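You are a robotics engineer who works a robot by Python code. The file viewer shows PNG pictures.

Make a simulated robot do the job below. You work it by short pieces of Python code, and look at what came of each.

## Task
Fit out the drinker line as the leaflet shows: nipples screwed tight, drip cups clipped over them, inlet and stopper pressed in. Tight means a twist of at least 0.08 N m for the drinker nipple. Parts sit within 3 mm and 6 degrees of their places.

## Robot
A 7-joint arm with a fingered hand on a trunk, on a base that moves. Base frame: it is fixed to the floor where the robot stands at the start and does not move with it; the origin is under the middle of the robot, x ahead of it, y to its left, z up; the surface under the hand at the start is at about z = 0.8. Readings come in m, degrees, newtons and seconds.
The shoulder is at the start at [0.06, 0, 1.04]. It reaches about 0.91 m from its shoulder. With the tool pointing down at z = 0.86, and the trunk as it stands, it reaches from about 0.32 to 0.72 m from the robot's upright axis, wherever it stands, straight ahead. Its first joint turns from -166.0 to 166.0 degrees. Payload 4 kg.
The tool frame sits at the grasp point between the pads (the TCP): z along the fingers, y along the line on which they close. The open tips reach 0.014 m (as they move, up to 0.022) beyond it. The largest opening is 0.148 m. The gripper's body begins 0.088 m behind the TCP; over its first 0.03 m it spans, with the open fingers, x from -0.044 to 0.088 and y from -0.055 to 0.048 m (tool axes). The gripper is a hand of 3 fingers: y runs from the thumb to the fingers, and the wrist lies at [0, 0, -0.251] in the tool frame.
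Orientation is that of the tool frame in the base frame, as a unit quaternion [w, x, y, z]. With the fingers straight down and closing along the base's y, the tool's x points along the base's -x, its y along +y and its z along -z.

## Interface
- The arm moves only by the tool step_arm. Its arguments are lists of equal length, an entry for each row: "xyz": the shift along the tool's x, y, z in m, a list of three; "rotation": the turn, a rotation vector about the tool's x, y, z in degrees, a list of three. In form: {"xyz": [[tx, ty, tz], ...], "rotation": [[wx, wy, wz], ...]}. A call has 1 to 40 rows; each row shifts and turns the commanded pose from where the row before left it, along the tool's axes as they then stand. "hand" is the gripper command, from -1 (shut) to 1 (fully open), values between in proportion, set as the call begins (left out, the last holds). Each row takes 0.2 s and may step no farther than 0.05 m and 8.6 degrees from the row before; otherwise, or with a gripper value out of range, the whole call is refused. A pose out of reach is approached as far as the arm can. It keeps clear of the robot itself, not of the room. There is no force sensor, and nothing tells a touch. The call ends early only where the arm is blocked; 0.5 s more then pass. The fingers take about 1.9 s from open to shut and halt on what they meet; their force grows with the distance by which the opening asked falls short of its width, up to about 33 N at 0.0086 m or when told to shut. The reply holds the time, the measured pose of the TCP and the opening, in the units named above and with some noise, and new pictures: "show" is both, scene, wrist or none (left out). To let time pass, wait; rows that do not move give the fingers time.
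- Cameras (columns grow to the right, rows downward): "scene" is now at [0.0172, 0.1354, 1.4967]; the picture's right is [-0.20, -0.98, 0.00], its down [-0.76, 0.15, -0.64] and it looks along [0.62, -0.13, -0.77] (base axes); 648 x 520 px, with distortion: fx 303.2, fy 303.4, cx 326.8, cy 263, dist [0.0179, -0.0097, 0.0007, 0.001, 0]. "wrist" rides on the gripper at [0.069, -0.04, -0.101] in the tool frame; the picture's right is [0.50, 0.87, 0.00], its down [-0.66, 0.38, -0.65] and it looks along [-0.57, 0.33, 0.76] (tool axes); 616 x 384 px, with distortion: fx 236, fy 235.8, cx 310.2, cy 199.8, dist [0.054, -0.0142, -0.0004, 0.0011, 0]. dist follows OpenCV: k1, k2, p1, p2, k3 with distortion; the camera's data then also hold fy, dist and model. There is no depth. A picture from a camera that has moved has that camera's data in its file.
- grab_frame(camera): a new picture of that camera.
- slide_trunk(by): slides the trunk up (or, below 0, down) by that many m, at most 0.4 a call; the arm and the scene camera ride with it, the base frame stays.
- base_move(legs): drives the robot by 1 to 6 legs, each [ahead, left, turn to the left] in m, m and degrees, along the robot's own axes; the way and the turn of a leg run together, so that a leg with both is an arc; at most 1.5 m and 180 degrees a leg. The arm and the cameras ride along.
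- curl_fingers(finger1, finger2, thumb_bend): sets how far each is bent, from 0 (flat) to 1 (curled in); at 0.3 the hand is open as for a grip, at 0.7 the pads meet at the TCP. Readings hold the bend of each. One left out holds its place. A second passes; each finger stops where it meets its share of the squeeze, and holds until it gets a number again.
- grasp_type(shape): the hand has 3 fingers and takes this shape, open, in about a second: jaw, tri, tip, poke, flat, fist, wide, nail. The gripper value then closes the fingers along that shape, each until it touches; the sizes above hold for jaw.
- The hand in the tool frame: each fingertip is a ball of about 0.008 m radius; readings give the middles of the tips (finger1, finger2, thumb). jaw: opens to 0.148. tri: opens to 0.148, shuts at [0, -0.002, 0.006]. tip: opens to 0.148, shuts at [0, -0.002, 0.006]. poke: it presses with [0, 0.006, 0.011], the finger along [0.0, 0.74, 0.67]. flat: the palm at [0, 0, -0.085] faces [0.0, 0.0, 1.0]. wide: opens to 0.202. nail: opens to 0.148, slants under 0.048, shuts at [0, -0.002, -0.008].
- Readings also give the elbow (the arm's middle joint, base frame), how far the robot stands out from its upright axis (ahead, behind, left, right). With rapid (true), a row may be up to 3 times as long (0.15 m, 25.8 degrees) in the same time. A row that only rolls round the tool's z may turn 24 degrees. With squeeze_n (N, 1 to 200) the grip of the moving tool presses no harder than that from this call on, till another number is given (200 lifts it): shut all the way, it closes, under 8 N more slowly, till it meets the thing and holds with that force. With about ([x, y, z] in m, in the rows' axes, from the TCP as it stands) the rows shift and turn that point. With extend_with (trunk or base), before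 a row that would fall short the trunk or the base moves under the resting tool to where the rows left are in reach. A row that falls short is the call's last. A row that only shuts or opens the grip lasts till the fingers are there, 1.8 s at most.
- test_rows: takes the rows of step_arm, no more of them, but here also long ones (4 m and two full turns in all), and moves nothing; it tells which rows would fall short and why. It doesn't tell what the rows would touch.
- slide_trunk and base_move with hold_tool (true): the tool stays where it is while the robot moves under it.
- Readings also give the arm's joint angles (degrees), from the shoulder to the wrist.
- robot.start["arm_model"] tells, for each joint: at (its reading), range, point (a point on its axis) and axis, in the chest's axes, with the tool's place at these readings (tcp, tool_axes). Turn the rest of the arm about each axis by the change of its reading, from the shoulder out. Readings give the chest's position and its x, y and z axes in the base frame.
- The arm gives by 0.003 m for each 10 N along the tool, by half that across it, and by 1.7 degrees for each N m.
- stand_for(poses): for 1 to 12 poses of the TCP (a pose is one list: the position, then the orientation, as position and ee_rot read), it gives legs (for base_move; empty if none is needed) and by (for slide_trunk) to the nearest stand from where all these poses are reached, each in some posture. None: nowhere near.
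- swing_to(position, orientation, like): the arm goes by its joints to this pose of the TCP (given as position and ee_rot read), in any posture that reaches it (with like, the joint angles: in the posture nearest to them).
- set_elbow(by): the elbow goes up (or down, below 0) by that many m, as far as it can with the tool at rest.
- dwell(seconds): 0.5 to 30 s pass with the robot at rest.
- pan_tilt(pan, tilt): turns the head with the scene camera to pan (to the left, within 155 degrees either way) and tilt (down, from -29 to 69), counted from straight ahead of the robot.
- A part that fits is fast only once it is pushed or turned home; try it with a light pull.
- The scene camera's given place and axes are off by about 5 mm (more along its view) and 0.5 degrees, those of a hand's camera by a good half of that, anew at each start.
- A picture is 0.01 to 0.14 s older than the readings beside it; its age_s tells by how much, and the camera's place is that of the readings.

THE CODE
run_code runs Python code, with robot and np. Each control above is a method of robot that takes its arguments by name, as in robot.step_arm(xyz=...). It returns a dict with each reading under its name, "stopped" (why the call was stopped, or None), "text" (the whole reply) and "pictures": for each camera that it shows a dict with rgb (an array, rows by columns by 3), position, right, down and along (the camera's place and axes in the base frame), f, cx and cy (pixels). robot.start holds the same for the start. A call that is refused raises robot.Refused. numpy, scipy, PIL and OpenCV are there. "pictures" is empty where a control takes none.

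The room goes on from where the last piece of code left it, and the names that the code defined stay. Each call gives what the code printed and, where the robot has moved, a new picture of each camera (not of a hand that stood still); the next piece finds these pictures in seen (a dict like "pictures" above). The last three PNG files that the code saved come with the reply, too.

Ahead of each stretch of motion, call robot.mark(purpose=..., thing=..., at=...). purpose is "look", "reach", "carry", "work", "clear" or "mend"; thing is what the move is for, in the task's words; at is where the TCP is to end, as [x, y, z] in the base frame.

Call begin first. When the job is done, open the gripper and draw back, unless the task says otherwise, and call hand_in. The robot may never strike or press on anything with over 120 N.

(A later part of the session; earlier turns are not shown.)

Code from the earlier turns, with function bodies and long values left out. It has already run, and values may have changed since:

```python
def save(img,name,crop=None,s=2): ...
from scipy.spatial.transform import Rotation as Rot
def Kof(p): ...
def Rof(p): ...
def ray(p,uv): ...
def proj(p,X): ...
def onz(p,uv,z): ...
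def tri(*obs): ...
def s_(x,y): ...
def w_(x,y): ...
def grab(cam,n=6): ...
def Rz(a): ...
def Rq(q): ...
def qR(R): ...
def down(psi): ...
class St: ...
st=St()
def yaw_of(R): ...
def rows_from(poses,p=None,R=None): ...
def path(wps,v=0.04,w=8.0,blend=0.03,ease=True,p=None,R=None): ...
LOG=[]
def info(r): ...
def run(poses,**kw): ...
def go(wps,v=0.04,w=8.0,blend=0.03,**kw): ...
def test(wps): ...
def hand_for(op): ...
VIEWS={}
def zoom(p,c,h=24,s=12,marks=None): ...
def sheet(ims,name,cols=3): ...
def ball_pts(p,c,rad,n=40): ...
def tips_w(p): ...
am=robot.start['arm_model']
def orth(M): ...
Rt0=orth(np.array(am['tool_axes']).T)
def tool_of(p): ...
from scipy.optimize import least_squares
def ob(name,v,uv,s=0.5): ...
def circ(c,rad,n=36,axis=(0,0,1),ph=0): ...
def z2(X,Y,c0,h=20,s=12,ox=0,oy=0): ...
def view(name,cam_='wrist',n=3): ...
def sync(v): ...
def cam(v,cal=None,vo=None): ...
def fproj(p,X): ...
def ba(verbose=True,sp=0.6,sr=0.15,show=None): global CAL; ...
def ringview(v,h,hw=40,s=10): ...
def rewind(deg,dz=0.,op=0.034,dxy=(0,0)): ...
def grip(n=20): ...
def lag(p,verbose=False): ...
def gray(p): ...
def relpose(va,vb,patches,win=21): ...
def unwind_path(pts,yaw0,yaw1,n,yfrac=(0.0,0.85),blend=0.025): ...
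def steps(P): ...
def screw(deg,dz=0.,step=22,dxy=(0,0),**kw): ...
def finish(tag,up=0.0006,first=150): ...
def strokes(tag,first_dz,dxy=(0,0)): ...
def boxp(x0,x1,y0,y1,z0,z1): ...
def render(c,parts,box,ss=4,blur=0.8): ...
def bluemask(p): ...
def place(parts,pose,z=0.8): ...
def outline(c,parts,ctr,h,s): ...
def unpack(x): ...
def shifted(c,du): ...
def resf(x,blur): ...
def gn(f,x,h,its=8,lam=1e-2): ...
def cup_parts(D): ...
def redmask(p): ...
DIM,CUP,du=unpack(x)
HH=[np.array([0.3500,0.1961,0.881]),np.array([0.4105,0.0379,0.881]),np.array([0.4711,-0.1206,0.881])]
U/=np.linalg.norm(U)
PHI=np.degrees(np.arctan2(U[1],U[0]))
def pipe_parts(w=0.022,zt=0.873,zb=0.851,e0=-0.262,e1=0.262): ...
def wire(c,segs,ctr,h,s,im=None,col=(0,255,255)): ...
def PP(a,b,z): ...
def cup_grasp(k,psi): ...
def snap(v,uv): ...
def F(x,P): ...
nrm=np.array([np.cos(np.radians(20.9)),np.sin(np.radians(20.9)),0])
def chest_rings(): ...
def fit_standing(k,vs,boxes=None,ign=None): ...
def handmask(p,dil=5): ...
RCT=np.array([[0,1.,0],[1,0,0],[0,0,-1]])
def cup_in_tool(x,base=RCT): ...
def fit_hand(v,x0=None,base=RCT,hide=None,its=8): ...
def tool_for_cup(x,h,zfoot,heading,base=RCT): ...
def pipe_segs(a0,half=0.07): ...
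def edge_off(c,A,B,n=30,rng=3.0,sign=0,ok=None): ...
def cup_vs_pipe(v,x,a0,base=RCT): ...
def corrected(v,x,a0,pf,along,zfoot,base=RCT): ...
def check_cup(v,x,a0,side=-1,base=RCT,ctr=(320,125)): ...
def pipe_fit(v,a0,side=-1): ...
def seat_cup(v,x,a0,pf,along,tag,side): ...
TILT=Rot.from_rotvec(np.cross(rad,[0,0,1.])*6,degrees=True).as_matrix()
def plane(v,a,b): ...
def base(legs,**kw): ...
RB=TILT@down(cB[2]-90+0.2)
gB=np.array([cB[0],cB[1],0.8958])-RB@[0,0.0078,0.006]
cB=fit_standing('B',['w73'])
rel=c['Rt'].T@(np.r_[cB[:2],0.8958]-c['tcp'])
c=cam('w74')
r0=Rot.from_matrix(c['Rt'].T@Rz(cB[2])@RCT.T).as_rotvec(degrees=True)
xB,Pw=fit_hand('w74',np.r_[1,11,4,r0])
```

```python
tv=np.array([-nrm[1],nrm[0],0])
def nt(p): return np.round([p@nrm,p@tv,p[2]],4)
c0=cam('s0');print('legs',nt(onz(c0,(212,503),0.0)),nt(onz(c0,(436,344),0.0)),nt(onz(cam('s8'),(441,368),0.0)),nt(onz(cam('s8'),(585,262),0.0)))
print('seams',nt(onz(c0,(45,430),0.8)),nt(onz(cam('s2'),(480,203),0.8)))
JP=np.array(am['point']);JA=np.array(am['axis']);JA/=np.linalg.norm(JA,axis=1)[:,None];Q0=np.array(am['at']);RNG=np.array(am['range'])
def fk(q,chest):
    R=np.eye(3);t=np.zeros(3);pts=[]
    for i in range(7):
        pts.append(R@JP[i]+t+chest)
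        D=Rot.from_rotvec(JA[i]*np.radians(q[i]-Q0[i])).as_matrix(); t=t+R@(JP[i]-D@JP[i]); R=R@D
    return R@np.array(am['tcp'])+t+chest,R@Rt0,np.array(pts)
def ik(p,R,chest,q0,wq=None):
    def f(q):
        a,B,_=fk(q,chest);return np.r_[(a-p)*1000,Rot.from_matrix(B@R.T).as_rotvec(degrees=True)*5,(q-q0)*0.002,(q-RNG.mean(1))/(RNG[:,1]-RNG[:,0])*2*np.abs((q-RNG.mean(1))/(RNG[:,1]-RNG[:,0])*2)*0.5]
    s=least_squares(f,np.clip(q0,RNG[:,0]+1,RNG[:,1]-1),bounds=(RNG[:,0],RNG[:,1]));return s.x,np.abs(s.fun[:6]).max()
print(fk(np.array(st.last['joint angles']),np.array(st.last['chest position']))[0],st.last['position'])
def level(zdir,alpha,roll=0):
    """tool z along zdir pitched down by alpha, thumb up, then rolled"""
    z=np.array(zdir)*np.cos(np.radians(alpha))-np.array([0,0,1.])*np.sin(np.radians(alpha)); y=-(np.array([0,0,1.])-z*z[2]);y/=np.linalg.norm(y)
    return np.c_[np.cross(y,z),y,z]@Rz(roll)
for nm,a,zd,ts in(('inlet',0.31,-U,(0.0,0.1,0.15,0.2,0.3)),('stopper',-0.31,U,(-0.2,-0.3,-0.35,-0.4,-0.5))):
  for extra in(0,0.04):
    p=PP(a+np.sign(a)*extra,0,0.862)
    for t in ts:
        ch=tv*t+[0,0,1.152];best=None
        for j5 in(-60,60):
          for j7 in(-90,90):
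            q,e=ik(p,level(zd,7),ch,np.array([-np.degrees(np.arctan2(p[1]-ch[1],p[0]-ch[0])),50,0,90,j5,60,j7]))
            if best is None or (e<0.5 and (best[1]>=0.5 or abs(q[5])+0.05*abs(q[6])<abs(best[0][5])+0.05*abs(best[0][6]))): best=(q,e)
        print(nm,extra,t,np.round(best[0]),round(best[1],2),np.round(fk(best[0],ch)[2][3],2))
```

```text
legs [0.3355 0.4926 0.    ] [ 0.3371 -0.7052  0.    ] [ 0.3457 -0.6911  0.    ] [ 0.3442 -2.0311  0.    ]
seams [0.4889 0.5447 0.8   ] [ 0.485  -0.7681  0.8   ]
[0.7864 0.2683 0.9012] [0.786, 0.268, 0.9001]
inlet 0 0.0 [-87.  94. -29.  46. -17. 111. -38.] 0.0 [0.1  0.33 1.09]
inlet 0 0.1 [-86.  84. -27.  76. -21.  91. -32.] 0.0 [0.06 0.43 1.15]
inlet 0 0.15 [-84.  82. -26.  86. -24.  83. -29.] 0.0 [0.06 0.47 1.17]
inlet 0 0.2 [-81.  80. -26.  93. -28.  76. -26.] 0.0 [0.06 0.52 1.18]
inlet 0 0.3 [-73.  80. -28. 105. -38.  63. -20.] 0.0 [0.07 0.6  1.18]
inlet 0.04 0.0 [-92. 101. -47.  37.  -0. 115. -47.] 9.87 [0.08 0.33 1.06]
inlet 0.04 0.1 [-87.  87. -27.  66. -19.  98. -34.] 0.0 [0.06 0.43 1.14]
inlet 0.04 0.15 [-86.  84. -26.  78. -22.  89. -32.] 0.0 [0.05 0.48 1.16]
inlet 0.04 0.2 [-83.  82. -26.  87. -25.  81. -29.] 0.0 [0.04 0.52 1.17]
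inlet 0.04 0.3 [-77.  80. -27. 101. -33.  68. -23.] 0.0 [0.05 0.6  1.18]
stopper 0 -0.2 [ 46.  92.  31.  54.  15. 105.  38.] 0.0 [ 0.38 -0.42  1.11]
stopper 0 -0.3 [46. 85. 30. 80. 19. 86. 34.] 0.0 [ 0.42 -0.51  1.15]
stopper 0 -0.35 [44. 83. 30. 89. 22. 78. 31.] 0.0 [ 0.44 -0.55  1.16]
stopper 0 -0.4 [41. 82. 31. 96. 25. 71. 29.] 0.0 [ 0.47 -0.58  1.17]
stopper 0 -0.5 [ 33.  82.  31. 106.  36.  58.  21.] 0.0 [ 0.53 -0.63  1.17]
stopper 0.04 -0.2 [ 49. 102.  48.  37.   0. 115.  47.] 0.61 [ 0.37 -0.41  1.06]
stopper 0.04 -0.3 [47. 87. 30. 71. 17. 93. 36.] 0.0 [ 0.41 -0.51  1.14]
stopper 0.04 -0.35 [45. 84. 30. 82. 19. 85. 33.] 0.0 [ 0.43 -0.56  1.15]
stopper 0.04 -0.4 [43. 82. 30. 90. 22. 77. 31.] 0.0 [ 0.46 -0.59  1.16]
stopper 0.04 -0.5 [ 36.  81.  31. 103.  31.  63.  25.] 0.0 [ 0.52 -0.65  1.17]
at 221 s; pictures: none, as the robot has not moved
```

```python
def base(legs,**kw):
    a=st.last; c0=np.array(a['chest position']); A0=np.array(a['chest axes']).T
    r=robot.base_move(legs=legs,**kw); st.last=r; LOG.append(r); print(r['robot x, y, heading'],r['chest position'],r['chest axes'])
    if not kw.get('hold_tool'):
        c1=np.array(r['chest position']);A1=np.array(r['chest axes']).T; D=Rz(np.degrees(np.arctan2(A1[1,0],A1[0,0])-np.arctan2(A0[1,0],A0[0,0])))
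        st.p=D@(st.p-c0)+c1; st.R=D@st.R
    info(r)
    if r['stopped']: print(r['text'])
    return r
g,R=tool_for_cup(xB+[0,2,0,0.6,0,0],HH[0],0.884,PHI)
robot.mark(purpose='carry',thing='drip cup',at=(g-[0,0,0.033]).tolist())
p=st.p.copy()
P=[(p+[0,0,0.008],st.R),(p+[-0.002,0,0.024],st.R)]+path([(p+[-0.05,-0.008,0.09],st.R)],p=p+[-0.002,0,0.024],R=st.R)
test(P)
r=run(P);print(r['fingertips'])
d=-0.10*nrm+0.15*tv
r=base([[float(d[0]),float(d[1]),0.0]])
```

```text
every row is in reach
fingertips at the last pose, as now bent (base frame): [[0.709, 0.283, 0.984], [0.77, 0.272, 0.989], [0.73, 0.227, 0.984]]
t=222.4 p=[0.7355 0.2599 0.9904] d=[-1.   0.3 -1. ] yaw=-10.7 er=[-0.02 -0.07 -0.25] op=0.0498 j=[-13.0, 52.7, 16.2, 61.1, -14.9, 62.0, -50.7] stop=None
[[0.0303, 0.0132, 0.0046], [-0.0292, 0.014, 0.004], [0.0004, -0.0219, 0.0024]]
[-0.0587, 0.138, 0.1] [-0.0555, 0.1395, 1.1518] [[1.0, -0.0015, -0.0002], [0.0015, 1.0, 0.0], [0.0002, 0.0, 1.0]]
t=224.6 p=[0.5895 0.3637 0.99  ] d=[ 0.9  1.9 -0.5] yaw=-10.7 er=[-0.12  0.17 -0.17] op=0.0488 j=[-13.0, 52.8, 16.2, 61.0, -14.9, 62.1, -50.8] stop=None
at 225 s; pictures: scene, wrist
```

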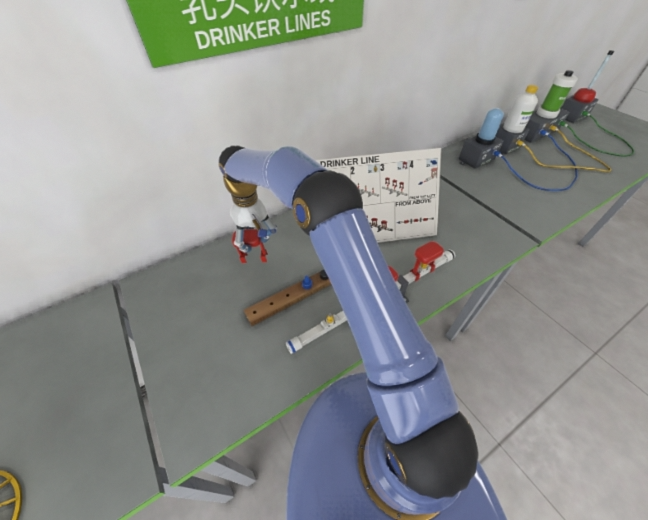

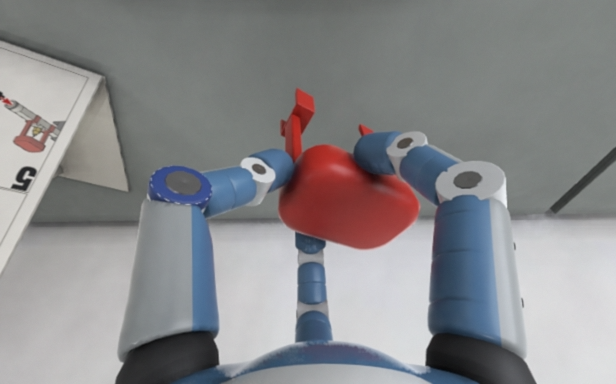

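```python
view('w75');xB,Pw=fit_hand('w75',xB+[0,2,0,0.5,0,0])
g,R=tool_for_cup(xB,HH[0],0.884,PHI)
P=path([(np.r_[g[:2]+0.06*nrm[:2],1.04],R),(np.r_[g[:2],1.04],R),(g+[0,0,0.024],R)],blend=0.02)[:-1]+[(g+[0,0,0.024],R),(g+[0,0,0.008],R),(g,R)]
steps(P);print(np.array([q for q,_ in P]));test(P)
```

```text
w75 tcp [0.5893 0.3633 0.9896] d [ 0.77  1.53 -0.89] yaw -10.74 er [-0.16  0.06 -0.21]
w75 in tool [ 0.94 21.85  1.62  5.21  1.17 -0.41] cost 92 | foot centre [0.5984 0.3799 0.8928] heading 79.51 up [-0.0607  0.0531  0.9967]
12 rows; max step 0.0385 4.9
[[0.5749 0.3489 0.9944]
 [0.5475 0.323  1.0021]
 [0.5202 0.2971 1.0099]
 [0.4928 0.2713 1.0177]
 [0.4654 0.2454 1.0255]
 [0.4381 0.2195 1.0333]
 [0.4088 0.1964 1.0394]
 [0.374  0.1818 1.0396]
 [0.3586 0.1759 1.0176]
 [0.3586 0.1759 1.0042]
 [0.3586 0.1759 0.9882]
 [0.3586 0.1759 0.9802]]
every row is in reach
fingertips at the last pose, as now bent (base frame): [[0.325, 0.181, 0.977], [0.381, 0.202, 0.978], [0.366, 0.158, 0.975]]
at 225 s; pictures: scene, wrist
```

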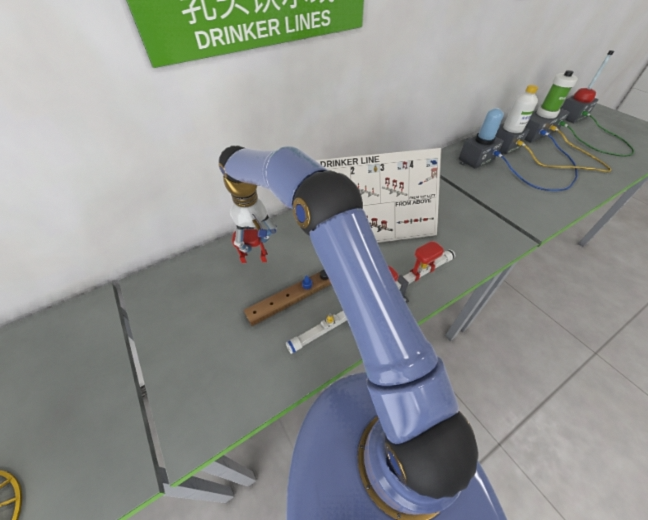

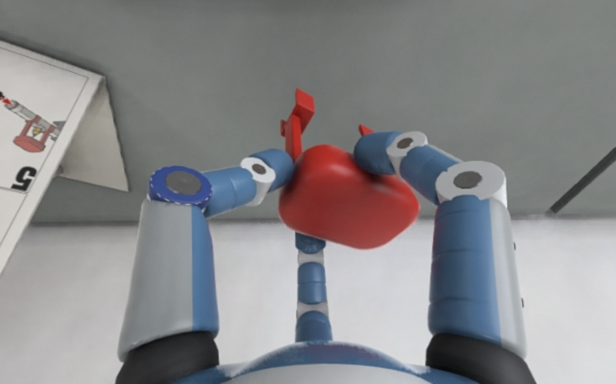

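```python
P=[(q-[0.0008,0.0012,-0.0005],Q) for q,Q in P]
r=run(P);print(r['fingertips'])
```

```text
t=227.3 p=[0.3578 0.1773 0.9812] d=[0.  2.6 0.5] yaw=20.6 er=[-0.19  0.05  0.13] op=0.0477 j=[23.5, 18.4, 29.0, 126.0, -5.8, 38.3, -101.8] stop=None
[[0.0302, 0.0134, 0.0033], [-0.0292, 0.014, 0.004], [0.0003, -0.0225, 0.003]]
at 227 s; pictures: scene, wrist
```

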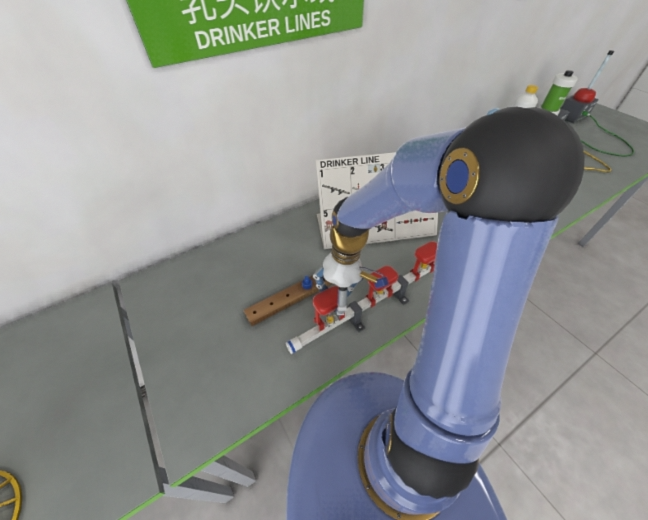

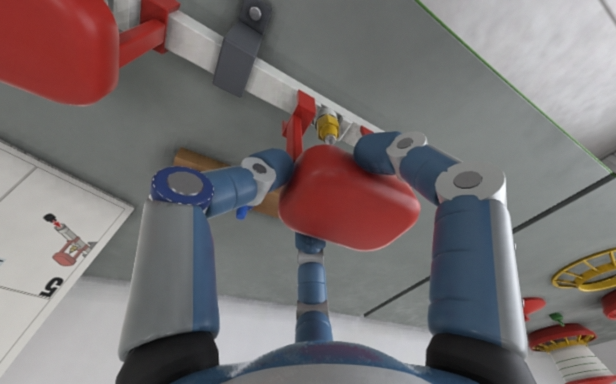

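```python
xB,pf=check_cup('w76',xB,0.1694,side=1)
```

```text
w76 tcp [0.3588 0.175  0.9816] d [1.09 0.32 0.92] yaw 20.48 er [-0.16  0.09  0.01]
w76 in tool [ 0.91 21.71  1.01  3.98  0.91 -0.64] cost 108 | foot centre [0.3499 0.1969 0.886 ] heading 111.17 up [ 0.0046 -0.019   0.9998]
w76 pipe lateral mm, yaw deg, shrink mm [ 0.0684 -0.0335  0.464 ] n 70 34 res 0.04
foot in pipe frame (along, lateral, z) [  0.7176  -0.2133 885.9856] rot [-0.1452 -1.1086  0.2397]
at 227 s; pictures: z.png
```

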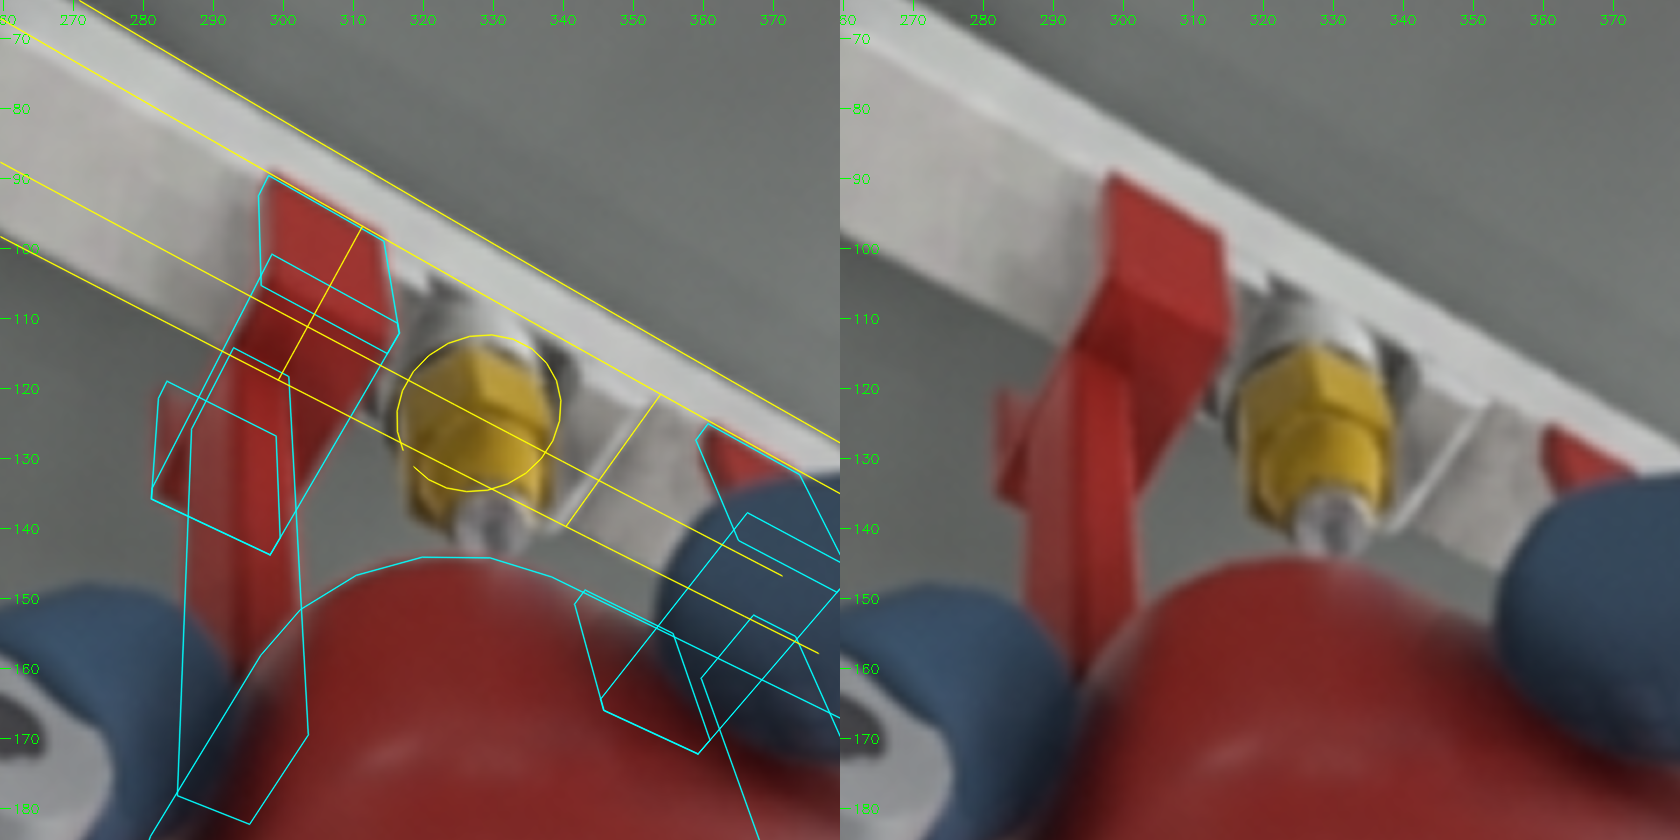

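```python
import inspect
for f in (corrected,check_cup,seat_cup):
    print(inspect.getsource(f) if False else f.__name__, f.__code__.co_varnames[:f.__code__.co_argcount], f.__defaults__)
print(xB,pf)
g,R=corrected('w76',xB,0.1694,pf,-0.0012,0.8755)
print(g,st.p)
go([(g,R)],v=0.006)
xB,pf=check_cup('w77',xB,0.1694,side=1)
print(xB,pf)
```

```text
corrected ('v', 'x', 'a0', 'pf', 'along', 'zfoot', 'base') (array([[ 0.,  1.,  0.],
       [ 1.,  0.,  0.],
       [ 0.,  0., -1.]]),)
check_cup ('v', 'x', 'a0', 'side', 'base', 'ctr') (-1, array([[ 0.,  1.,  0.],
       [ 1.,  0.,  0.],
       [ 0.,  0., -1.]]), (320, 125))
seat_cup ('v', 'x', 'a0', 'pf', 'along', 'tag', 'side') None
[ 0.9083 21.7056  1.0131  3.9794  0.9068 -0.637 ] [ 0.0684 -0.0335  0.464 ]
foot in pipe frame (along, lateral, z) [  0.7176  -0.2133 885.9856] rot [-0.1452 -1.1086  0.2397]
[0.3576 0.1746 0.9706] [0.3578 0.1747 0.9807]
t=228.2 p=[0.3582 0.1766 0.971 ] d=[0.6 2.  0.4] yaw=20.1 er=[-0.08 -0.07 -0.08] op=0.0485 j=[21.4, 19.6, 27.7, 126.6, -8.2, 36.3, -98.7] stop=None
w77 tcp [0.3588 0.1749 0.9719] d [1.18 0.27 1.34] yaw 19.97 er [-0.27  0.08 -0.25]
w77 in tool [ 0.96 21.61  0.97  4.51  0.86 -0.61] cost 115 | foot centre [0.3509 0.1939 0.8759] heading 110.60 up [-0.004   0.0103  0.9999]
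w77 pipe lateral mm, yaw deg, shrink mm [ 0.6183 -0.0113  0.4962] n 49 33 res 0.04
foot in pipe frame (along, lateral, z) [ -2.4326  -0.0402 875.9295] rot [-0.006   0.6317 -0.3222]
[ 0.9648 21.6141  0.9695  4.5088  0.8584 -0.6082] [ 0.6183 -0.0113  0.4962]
at 228 s; pictures: scene, wrist, z.png
```

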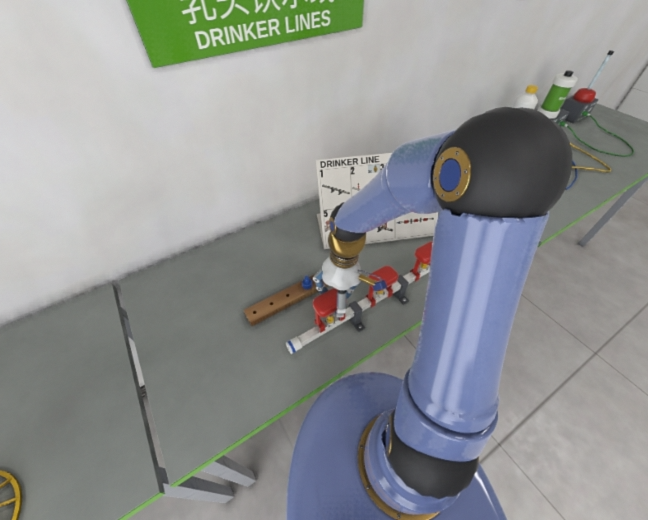

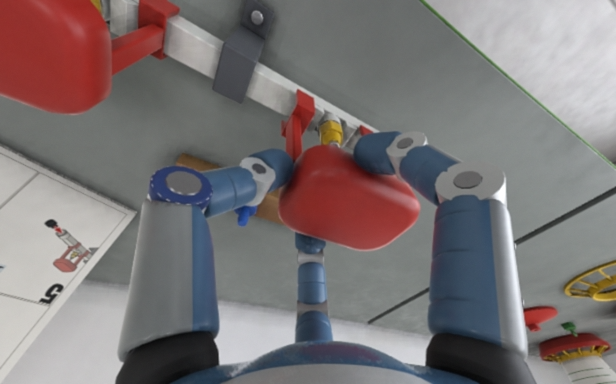

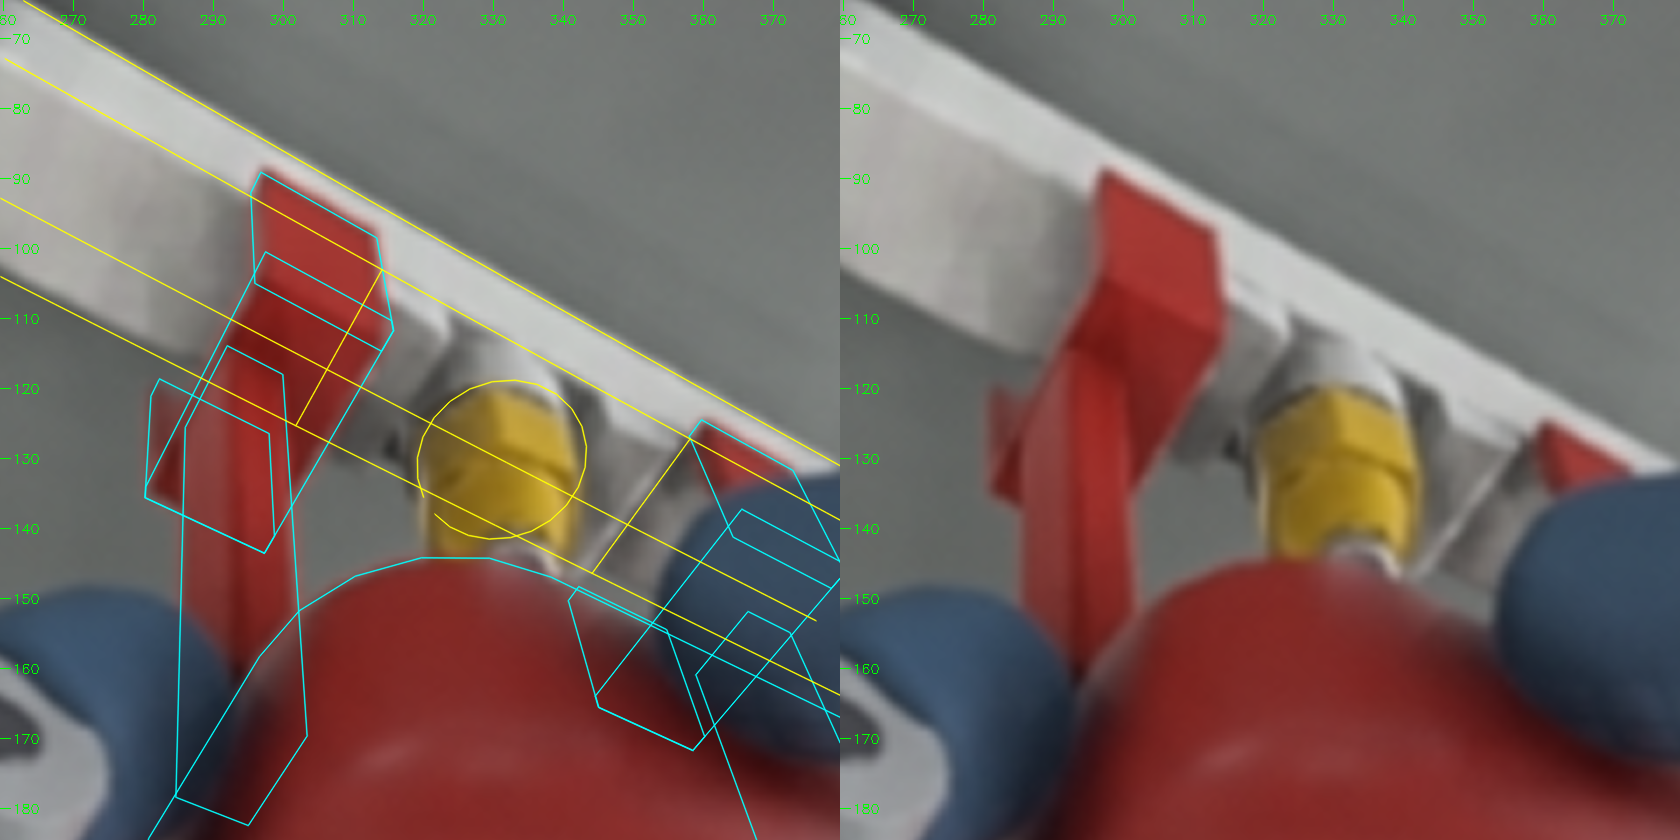

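```python
xB,ok=seat_cup('w77',xB,0.1694,pf,-0.0009,'wg',1)
print(ok)
```

```text
foot in pipe frame (along, lateral, z) [ -2.4326  -0.0402 875.9295] rot [-0.006   0.6317 -0.3222]
t=229.8 p=[0.3559 0.1776 0.9619] d=[-1.1  2.8  0.3] yaw=20.6 er=[-0.14  0.    0.09] op=0.0481 j=[21.7, 20.9, 27.6, 127.0, -8.4, 35.0, -99.4] stop=None
wga tcp [0.3556 0.1763 0.9625] d [-1.32  1.47  0.84] yaw 20.57 er [-0.18  0.05  0.06]
wga in tool [ 0.87 21.55  0.82  4.31  0.95 -1.1 ] cost 124 | foot centre [0.3471 0.1966 0.8669] heading 111.72 up [ 0.0017 -0.0042  1.    ]
foot in pipe frame (along, lateral, z) [  1.4719   2.564  866.8717] rot [ 0.0051 -0.2612  0.7897]
t=231.4 p=[0.3578 0.1748 0.9434] d=[ 0.8 -0.   3.9] yaw=20.5 er=[ 0.01 -0.2  -0.04] op=0.0487 j=[20.6, 23.6, 26.3, 127.4, -10.2, 31.9, -98.2] stop=None
wgb tcp [0.3581 0.1762 0.9447] d [1.11 1.38 5.23] yaw 20.55 er [-0.05 -0.13  0.03]
wgb in tool [ 0.63 21.26 -0.2   4.08  1.2  -1.33] cost 193 | foot centre [0.3496 0.1967 0.8501] heading 111.93 up [ 0.004  -0.0087  1.    ]
foot in pipe frame (along, lateral, z) [  0.6293   0.15   850.1106] rot [ 0.0327 -0.549   1.0031]
t=232.2 p=[0.3589 0.1757 0.9457] d=[ 1.9  0.9 -1.8] yaw=20.4 er=[-0.25 -0.01 -0.14] op=0.0487 j=[20.6, 23.2, 26.3, 127.5, -10.2, 32.2, -98.0] stop=None
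wgc tcp [0.3578 0.175  0.9456] d [ 0.79  0.13 -2.  ] yaw 20.46 er [-0.15  0.01 -0.06]
wgc in tool [ 0.67 21.01  0.79  4.06  1.   -1.17] cost 175 | foot centre [0.3494 0.1952 0.8499] heading 111.67 up [ 0.0034 -0.0085  1.    ]
foot in pipe frame (along, lateral, z) [ -0.6246   0.8324 849.941 ] rot [ 0.0045 -0.5276  0.747 ]
True
at 232 s; pictures: scene, wrist, z.png
```

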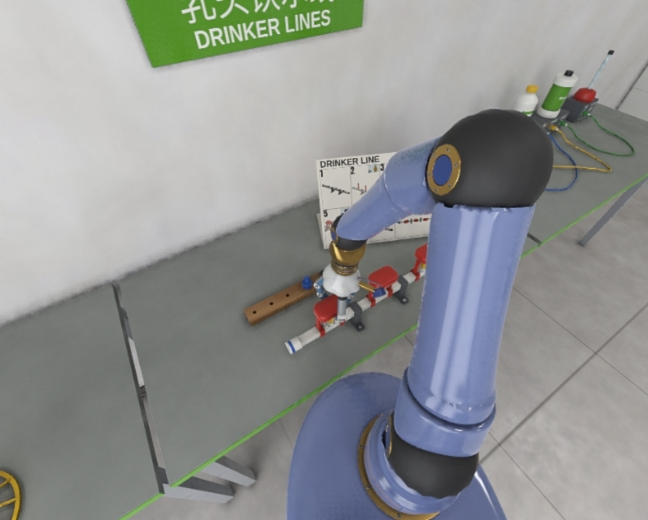

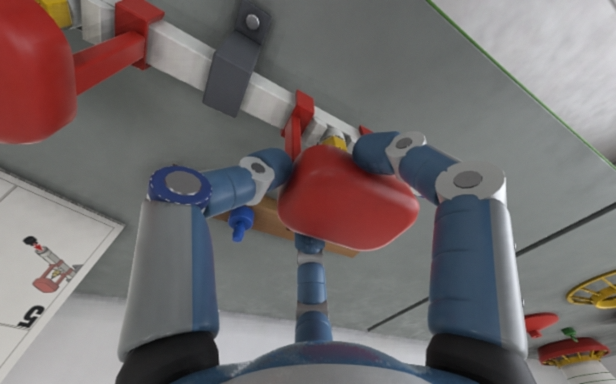

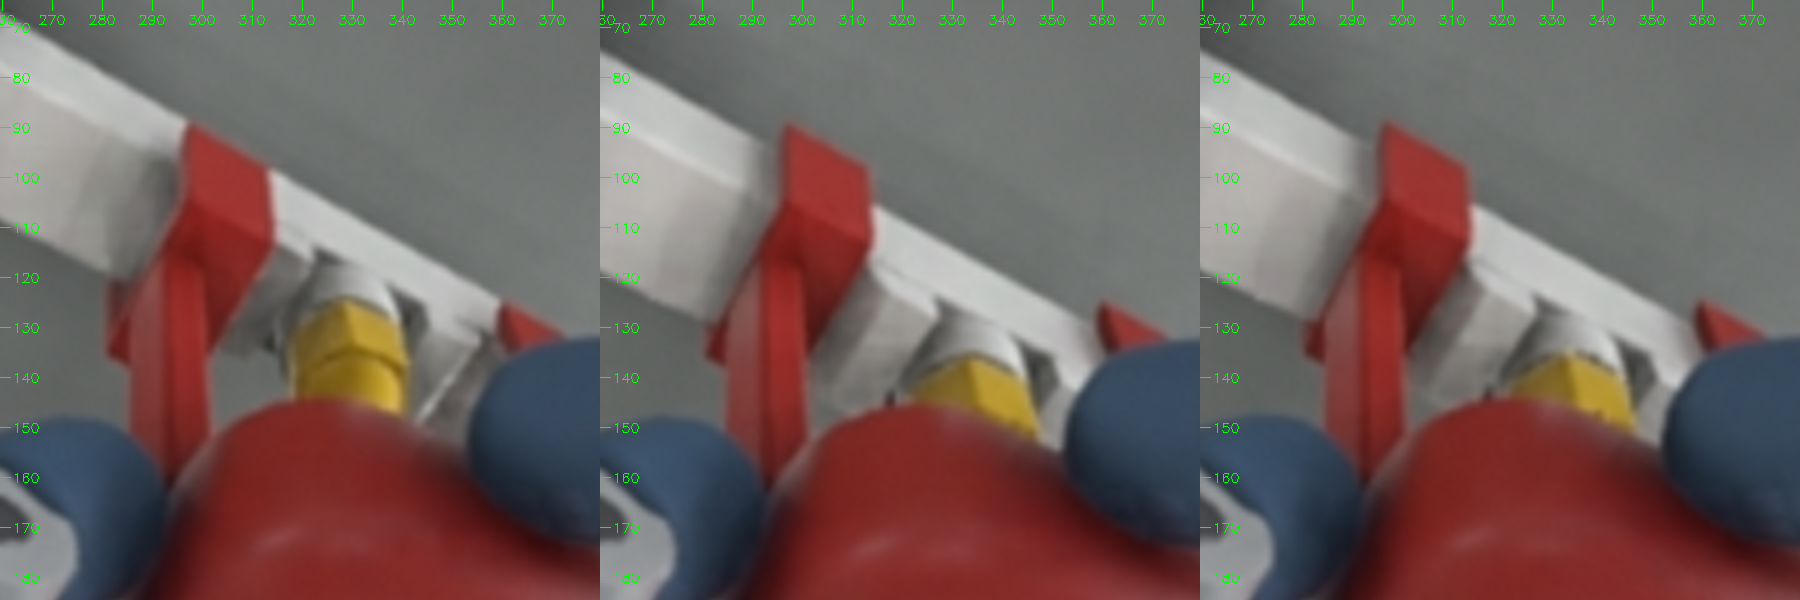

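```python
robot.mark(purpose='clear',thing='drip cup on the left nipple',at=[0.357,0.175,1.01])
p0=st.p.copy();R0=st.R.copy()
pn=p0+np.array([0,0,-0.0025])
run([(pn,R0)]*3,hand=hand_for(0.084))
view('w78')
go([(pn+np.array([0,0,0.065]),R0)],v=0.02)
view('w79'); view('s79','scene')
print(list(VIEWS.keys()))
```

```text
t=233.3 p=[0.3558 0.1776 0.9457] d=[-1.2  2.8  0.7] yaw=0.1 er=[-0.05  0.14  0.09] op=0.0752 j=[20.4, 23.4, 26.3, 127.6, -10.2, 32.2, -97.9] stop=None
w78 tcp [0.3552 0.1777 0.9456] d [-1.76  2.89  0.6 ] yaw 0.04 er [-0.23  0.26  0.05]
t=234.8 p=[0.3556 0.1769 1.0095] d=[-1.4  2.1 -0.5] yaw=0.1 er=[-0.27  0.1   0.09] op=0.0835 j=[24.6, 14.5, 30.5, 124.8, -3.8, 43.2, -102.9] stop=None
w79 tcp [0.3566 0.1782 1.0101] d [-0.41  3.38  0.04] yaw 0.14 er [-0.1   0.04  0.15]
['w0', 's0', 'w1', 's1', 'w2', 's2', 'w3', 'w4', 'w5', 'w6', 'w7', 'w8', 'w9', 'w10', 'w11', 'w12', 'w13', 'w14', 'w15', 'w16', 'w17', 'w18', 'w19', 'w20', 'w21', 'w22', 'w23', 'w24', 'w25', 'w26', 'w27', 'w28', 'w29', 'w30', 'w31', 'w32', 'w33', 'w34', 'w35', 'w36', 'w37', 'w38', 'w39', 'wbo0', 'wbs0', 'wbo1', 'wbs1', 'wbo2', 'wbs2', 'wco', 'wc0', 'wc1', 'wc2', 'wc3', 'wc4', 'w40', 'w41', 'w42', 'w43', 'w44', 'w45', 'wdo0', 'wds0', 'wdo1', 'wds1', 'wdo2', 'wds2', 'weo', 'we0', 'we1', 'we2', 'we3', 'w50', 's3', 'w51', 's4', 'w52', 'w53', 's5', 'w54', 'w55', 'w56', 'w57', 's6', 'wtmp', 'w58', 'w59', 'w60', 'w61', 'w62', 'w63', 'w64', 'w65', 's7', 'w66', 'w67', 'w68', 'w69', 'wfa', 'wfb', 'wfc', 'w70', 'w71', 'w72', 's8', 'w73', 'w74', 'w75', 'w76', 'w77', 'wga', 'wgb', 'wgc', 'w78', 'w79', 's79']
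at 235 s; pictures: scene, wrist
```

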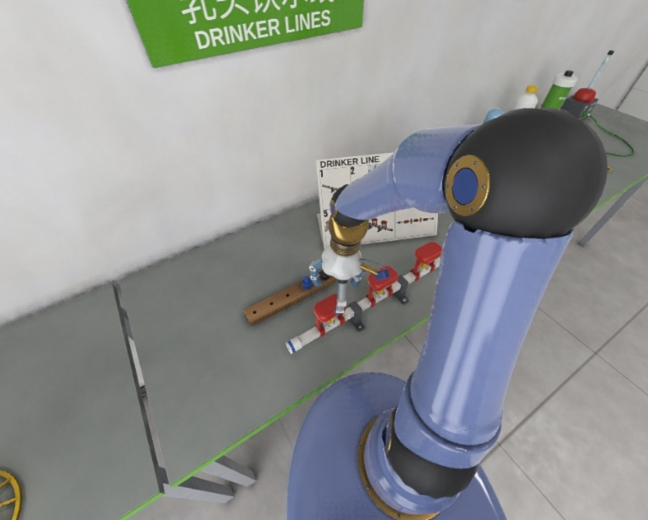

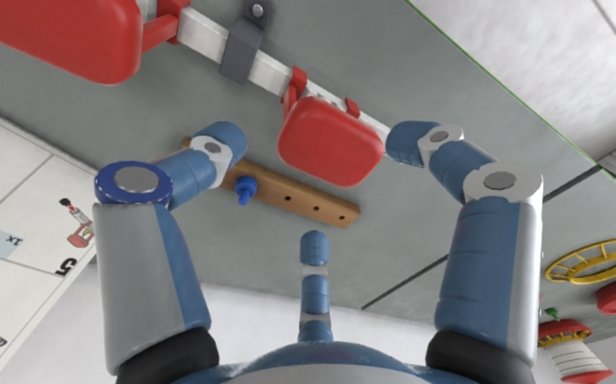

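```python
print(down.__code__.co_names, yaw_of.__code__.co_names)
R0=np.diag([-1.,1,-1])
print(yaw_of(st.R), st.R)
import types
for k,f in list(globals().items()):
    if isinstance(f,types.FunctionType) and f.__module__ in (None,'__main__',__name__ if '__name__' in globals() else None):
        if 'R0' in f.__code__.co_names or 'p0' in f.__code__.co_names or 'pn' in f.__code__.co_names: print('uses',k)
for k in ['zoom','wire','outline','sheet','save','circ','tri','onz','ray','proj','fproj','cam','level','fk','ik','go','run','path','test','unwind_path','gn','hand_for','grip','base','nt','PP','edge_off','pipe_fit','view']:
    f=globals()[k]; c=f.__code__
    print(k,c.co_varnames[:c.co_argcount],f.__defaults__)
```

```text
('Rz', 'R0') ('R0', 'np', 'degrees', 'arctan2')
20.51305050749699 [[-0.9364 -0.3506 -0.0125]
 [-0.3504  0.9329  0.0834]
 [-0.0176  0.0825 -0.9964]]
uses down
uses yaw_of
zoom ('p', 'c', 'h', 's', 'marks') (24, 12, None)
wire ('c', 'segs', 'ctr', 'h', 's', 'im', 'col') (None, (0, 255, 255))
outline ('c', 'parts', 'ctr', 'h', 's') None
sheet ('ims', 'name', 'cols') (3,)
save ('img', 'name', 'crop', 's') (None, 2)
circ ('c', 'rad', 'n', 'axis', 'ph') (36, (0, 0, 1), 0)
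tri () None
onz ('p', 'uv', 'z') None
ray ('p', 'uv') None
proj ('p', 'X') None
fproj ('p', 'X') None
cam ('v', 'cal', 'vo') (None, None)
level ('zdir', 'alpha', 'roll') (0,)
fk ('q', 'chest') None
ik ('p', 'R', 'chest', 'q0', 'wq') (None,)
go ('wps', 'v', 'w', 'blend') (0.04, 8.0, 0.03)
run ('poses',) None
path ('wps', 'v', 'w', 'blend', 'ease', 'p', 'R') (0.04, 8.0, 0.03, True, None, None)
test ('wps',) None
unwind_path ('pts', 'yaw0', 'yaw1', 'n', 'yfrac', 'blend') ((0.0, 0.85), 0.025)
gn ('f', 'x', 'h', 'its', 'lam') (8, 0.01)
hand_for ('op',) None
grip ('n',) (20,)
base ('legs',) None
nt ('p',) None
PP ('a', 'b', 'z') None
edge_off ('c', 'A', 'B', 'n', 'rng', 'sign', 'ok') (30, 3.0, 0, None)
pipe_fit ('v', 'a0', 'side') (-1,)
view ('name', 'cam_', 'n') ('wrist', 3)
at 235 s; pictures: none, as the robot has not moved
```

```python
I0=np.array([0.519,0.234,0.84])
ims=[]
cands=[]
for v in VIEWS:
    if not v.startswith('w'): continue
    try: c=cam(v)
    except Exception as e: continue
    d=I0-c['position']; z=d@c['along']
    if z<=0: continue
    uv=proj(c,I0)
    uv=np.ravel(uv)
    if 15<uv[0]<600 and 15<uv[1]<370 and z/np.linalg.norm(d)>0.5:
        u,vv=int(uv[0]),int(uv[1])
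        px=c['rgb'][vv-3:vv+4,u-3:u+4].reshape(-1,3).astype(float)
        blue=np.mean((px[:,2]>px[:,0]*1.8)&(px[:,2]>px[:,1]*1.45))
        if blue>0.4: cands.append((v,np.linalg.norm(d),np.degrees(np.arcsin(-d[2]/np.linalg.norm(d))),np.degrees(np.arctan2(d[1],d[0])),uv))
for x in sorted(cands,key=lambda x:x[1]): print(x[0],'%.3f el %.0f az %.0f'%x[1:4],x[4].round())
```

```text
w41 0.104 el 83 az 121 [316.  41.]
w42 0.105 el 83 az 121 [316.  42.]
w40 0.133 el 84 az 119 [313.  34.]
w19 0.240 el 44 az 40 [44. 84.]
w16 0.240 el 44 az 40 [48. 86.]
w12 0.242 el 44 az 40 [48. 85.]
w13 0.242 el 44 az 40 [49. 88.]
w25 0.248 el 41 az 38 [ 68. 131.]
w26 0.249 el 41 az 39 [ 69. 135.]
w21 0.254 el 40 az -12 [554. 142.]
w30 0.271 el 37 az -7 [494. 204.]
w29 0.297 el 33 az 4 [384. 261.]
wbs1 0.300 el 33 az 80 [ 56. 194.]
wbs2 0.301 el 32 az 80 [ 58. 195.]
w28 0.303 el 33 az 17 [284. 269.]
wbs0 0.303 el 33 az 80 [ 63. 193.]
w39 0.303 el 33 az 80 [ 62. 189.]
w9 0.305 el 33 az 17 [285. 265.]
wgb 0.321 el 39 az 32 [239. 224.]
wgc 0.323 el 39 az 32 [240. 225.]
w78 0.323 el 39 az 31 [237. 225.]
w38 0.323 el 31 az 76 [138. 242.]
wga 0.334 el 42 az 32 [240. 215.]
w1 0.337 el 57 az 26 [255. 158.]
w77 0.340 el 43 az 32 [246. 211.]
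wco 0.344 el 28 az 66 [263. 289.]
wbo2 0.344 el 28 az 66 [261. 290.]
wbo1 0.345 el 28 az 66 [261. 287.]
wbo0 0.346 el 29 az 66 [263. 286.]
w37 0.348 el 37 az 76 [158. 216.]
w79 0.366 el 47 az 32 [244. 191.]
wfb 0.380 el 34 az 61 [344. 261.]
w70 0.381 el 34 az 61 [344. 261.]
wfc 0.381 el 34 az 61 [344. 261.]
wfa 0.390 el 36 az 61 [342. 252.]
w69 0.395 el 37 az 61 [342. 247.]
w0 0.436 el 51 az 41 [338. 189.]
weo 0.465 el 21 az 78 [404. 324.]
wdo1 0.465 el 21 az 78 [405. 324.]
wdo0 0.467 el 21 az 78 [404. 322.]
wdo2 0.467 el 21 az 78 [405. 324.]
w44 0.470 el 21 az 86 [258. 327.]
w43 0.484 el 26 az 86 [261. 303.]
at 235 s; pictures: none, as the robot has not moved
```

```python
ims=[]
for v in ['w41','w40','w12','w25','w21','w28','w39','w78','w79']:
    c=cam(v); uv=np.ravel(proj(c,I0))
    h=50 if v in('w41','w40') else 25
    ims.append(zoom(c,uv,h,500//(2*h)))
print(type(ims[0]))
sheet(ims,'z.png',3)
```

```text
<class 'numpy.ndarray'>
at 235 s; pictures: z.png
```

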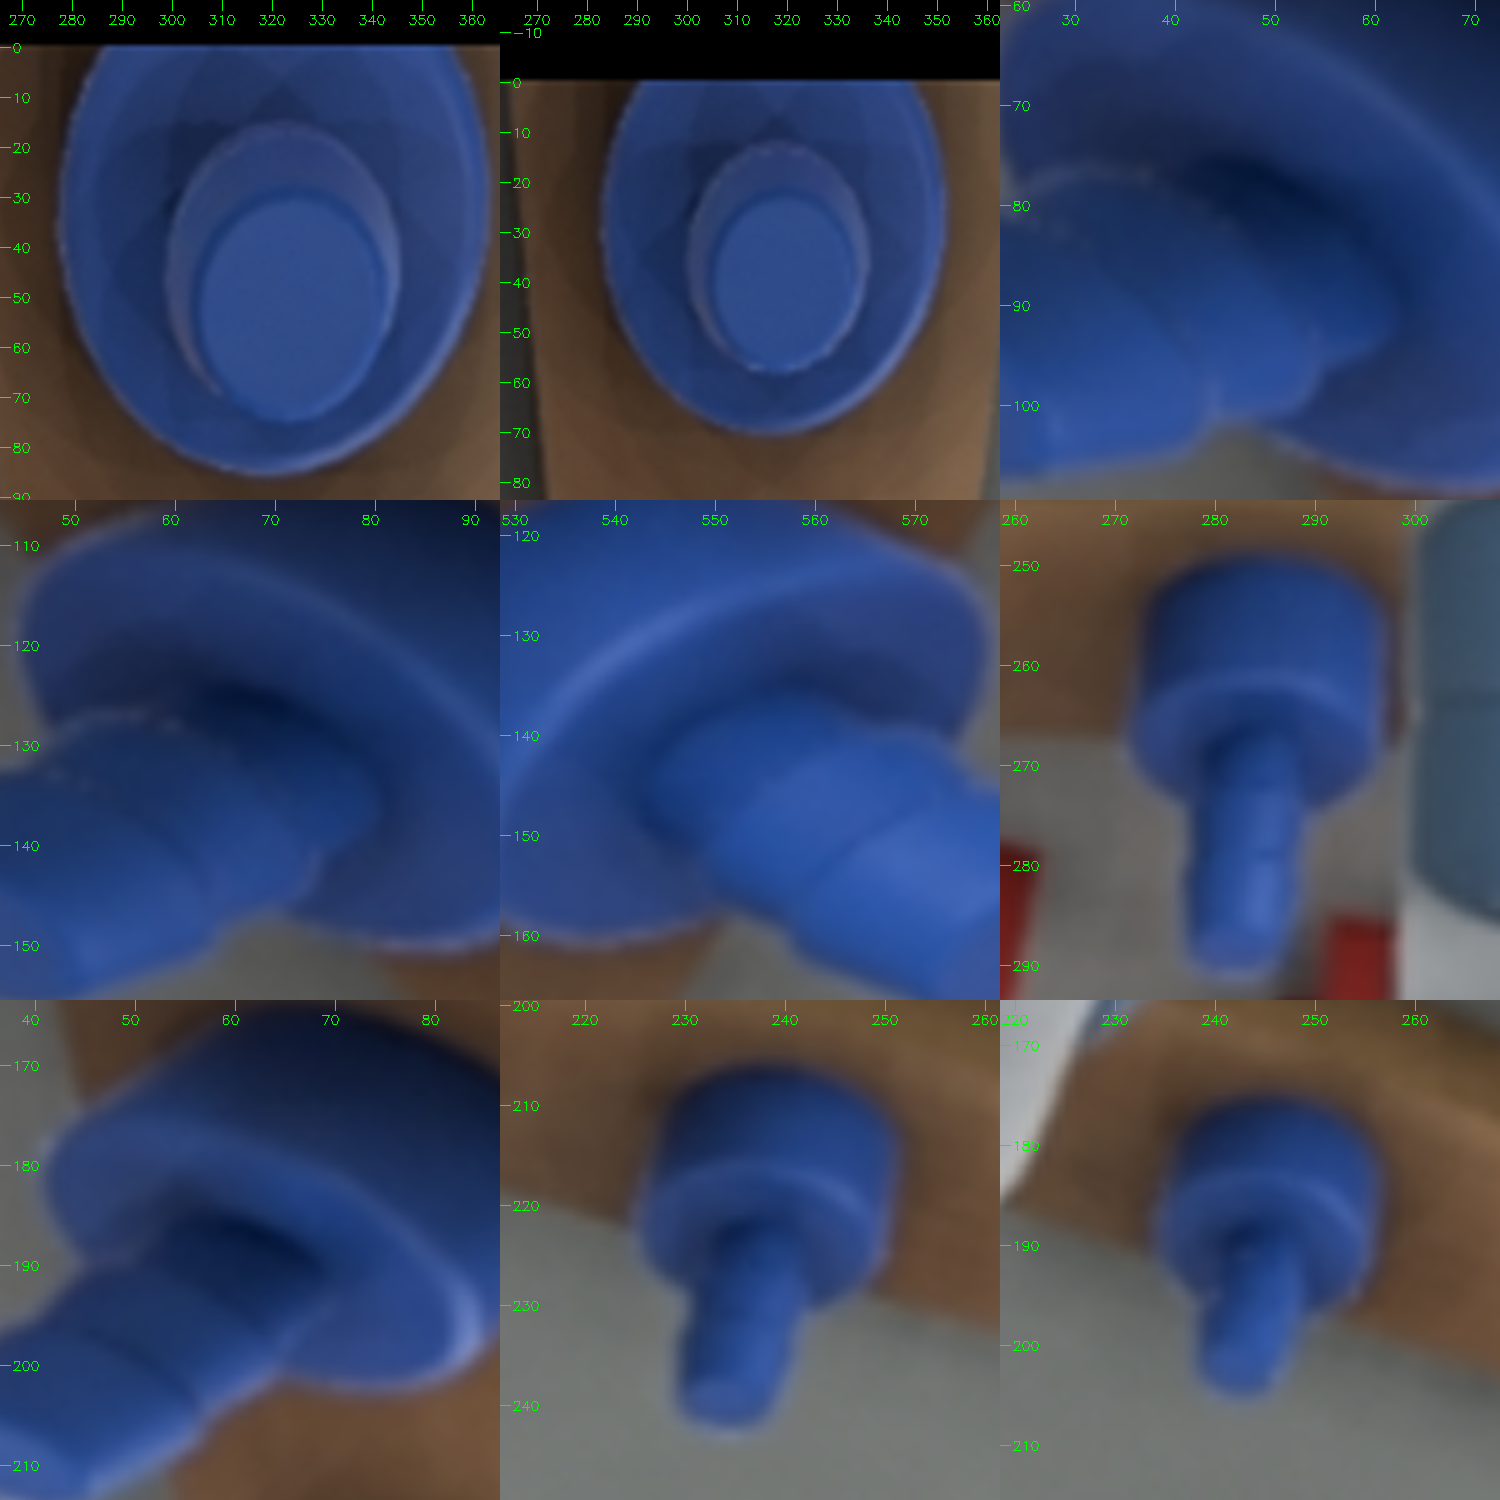

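```python
import cv2
from scipy.optimize import least_squares
from scipy.spatial import ConvexHull
def basis(ax):
    ax=np.array(ax,float);ax/=np.linalg.norm(ax)
    a=np.cross(ax,[0.3,0.5,0.81]); a/=np.linalg.norm(a); return ax,a,np.cross(ax,a)
TH=np.linspace(0,2*np.pi,64,endpoint=False)
def ring(o,ax,s,r):
    ax,a,b=basis(ax); return o+ax*s+r*(np.outer(np.cos(TH),a)+np.outer(np.sin(TH),b))
def hulls(c,o,ax,segs):
    H=[]
    for sg in segs:
        P=np.vstack([ring(o,ax,s,r) for s,r in sg]); uv=np.asarray(proj(c,P))
        H.append(uv[ConvexHull(uv).vertices])
    return H
def sdist(H,pts):
    out=[]
    for h in H:
        a=h;b=np.roll(h,-1,0);e=b-a;L=np.linalg.norm(e,axis=1)+1e-12
        n=np.c_[e[:,1],-e[:,0]]/L[:,None]
        out.append(((pts[:,None,:]-a[None])*n[None]).sum(2).max(1))
    return np.min(out,0)
def contour_pts(F,ctr,h,lev,up=4):
    x0=max(0,int(ctr[0]-h));y0=max(0,int(ctr[1]-h));x1=min(F.shape[1],int(ctr[0]+h));y1=min(F.shape[0],int(ctr[1]+h))
    S=cv2.resize(F[y0:y1,x0:x1].astype(np.float32),None,fx=up,fy=up,interpolation=cv2.INTER_CUBIC)
    m=(S>lev).astype(np.uint8)
    n,lab=cv2.connectedComponents(m)
    l=lab[int((ctr[1]-y0)*up),int((ctr[0]-x0)*up)]
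    cs,_=cv2.findContours((lab==l).astype(np.uint8),cv2.RETR_EXTERNAL,cv2.CHAIN_APPROX_NONE)
    q=max(cs,key=len)[:,0,:].astype(float)
    ok=(q[:,0]>2)&(q[:,1]>2)&(q[:,0]<m.shape[1]-3)&(q[:,1]<m.shape[0]-3)
    q=q[ok][::up]
    return (q+0.5)/up-0.5+[x0,y0]
def blueF(rgb):
    f=rgb.astype(np.float32); return (f[...,2]-0.5*f[...,0]-0.5*f[...,1])/(f.sum(2)/3+25)
def showfit(c,H,ctr,h,s,pts=None):
    segs=[]
    im=zoom(c,ctr,h,s).copy()
    x0=int(round(ctr[0]))-h;y0=int(round(ctr[1]))-h
    for hh in H:
        q=((hh-[x0,y0]+0.5)*s*16).astype(np.int32); cv2.polylines(im,[q],True,(0,255,255),1,cv2.LINE_AA,4)
    if pts is not None:
        for p_ in pts: cv2.circle(im,tuple(((p_-[x0,y0]+0.5)*s).astype(int)),1,(255,255,0),-1)
    return im
vs=['w41','w40','w12','w25','w21','w28','w39','w78','w79','w30','w29','w38','w1','wgc']
CP={}
for v in vs:
    c=cam(v); uv=np.ravel(proj(c,I0)); CP[v]=(c,contour_pts(blueF(c['rgb']),uv,60,0.32))
def isegs(x): 
    z0=0.823; r1,z1,r2,z2=x[2:6]/1000
    return [[(z0,r1-0.001),(z0+0.001,r1),(z1-0.001,r1),(z1,r1-0.001)],[(z1,r2),(z2-0.006,r2),(z2,r2-0.0009)]]
def res(x):
    R_=[]
    for i,v in enumerate(vs):
        c,pts=CP[v]; o=np.array([x[0]/1000,x[1]/1000,0])+x[6+3*i:9+3*i]/1000
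        R_.append(sdist(hulls(c,o,[0,0,1],isegs(x)),pts)*np.sqrt(30/len(pts)))
    R_.append(x[6:]*0.8)
    return np.concatenate(R_)
x=np.r_[519,234,15,839,6.5,862,np.zeros(3*len(vs))]
s=least_squares(res,x,loss='soft_l1',f_scale=0.5,diff_step=None,x_scale=1.0,max_nfev=25)
xi=s.x; print(xi[:6]); print(dict(zip(vs,xi[6:].reshape(-1,3).round(1).tolist())))
ims=[]
for i,v in enumerate(vs[:9]):
    c,pts=CP[v]; o=np.array([xi[0]/1000,xi[1]/1000,0])+xi[6+3*i:9+3*i]/1000
    h=50 if i<5 or i==6 else 25
    ims.append(showfit(c,hulls(c,o,[0,0,1],isegs(xi)),np.ravel(proj(c,I0)),h,500//(2*h),pts))
sheet(ims,'z.png',3)
```

```text
[516.8201 233.1307  14.9012 841.2629   6.4446 865.863 ]
{'w41': [1.2, -0.6, 1.7], 'w40': [1.1, -1.1, 2.2], 'w12': [-0.8, -1.0, 0.1], 'w25': [-0.9, -0.1, -0.1], 'w21': [-1.2, 0.5, 0.3], 'w28': [0.0, -0.0, 0.1], 'w39': [1.4, 0.3, -0.3], 'w78': [-0.3, 0.4, -1.0], 'w79': [0.1, 1.2, 0.1], 'w30': [-0.2, 0.1, -0.1], 'w29': [-0.3, 1.5, -0.9], 'w38': [1.6, 0.1, -1.1], 'w1': [-0.2, -0.2, -0.2], 'wgc': [0.1, -0.7, -1.2]}
at 235 s; pictures: z.png
```

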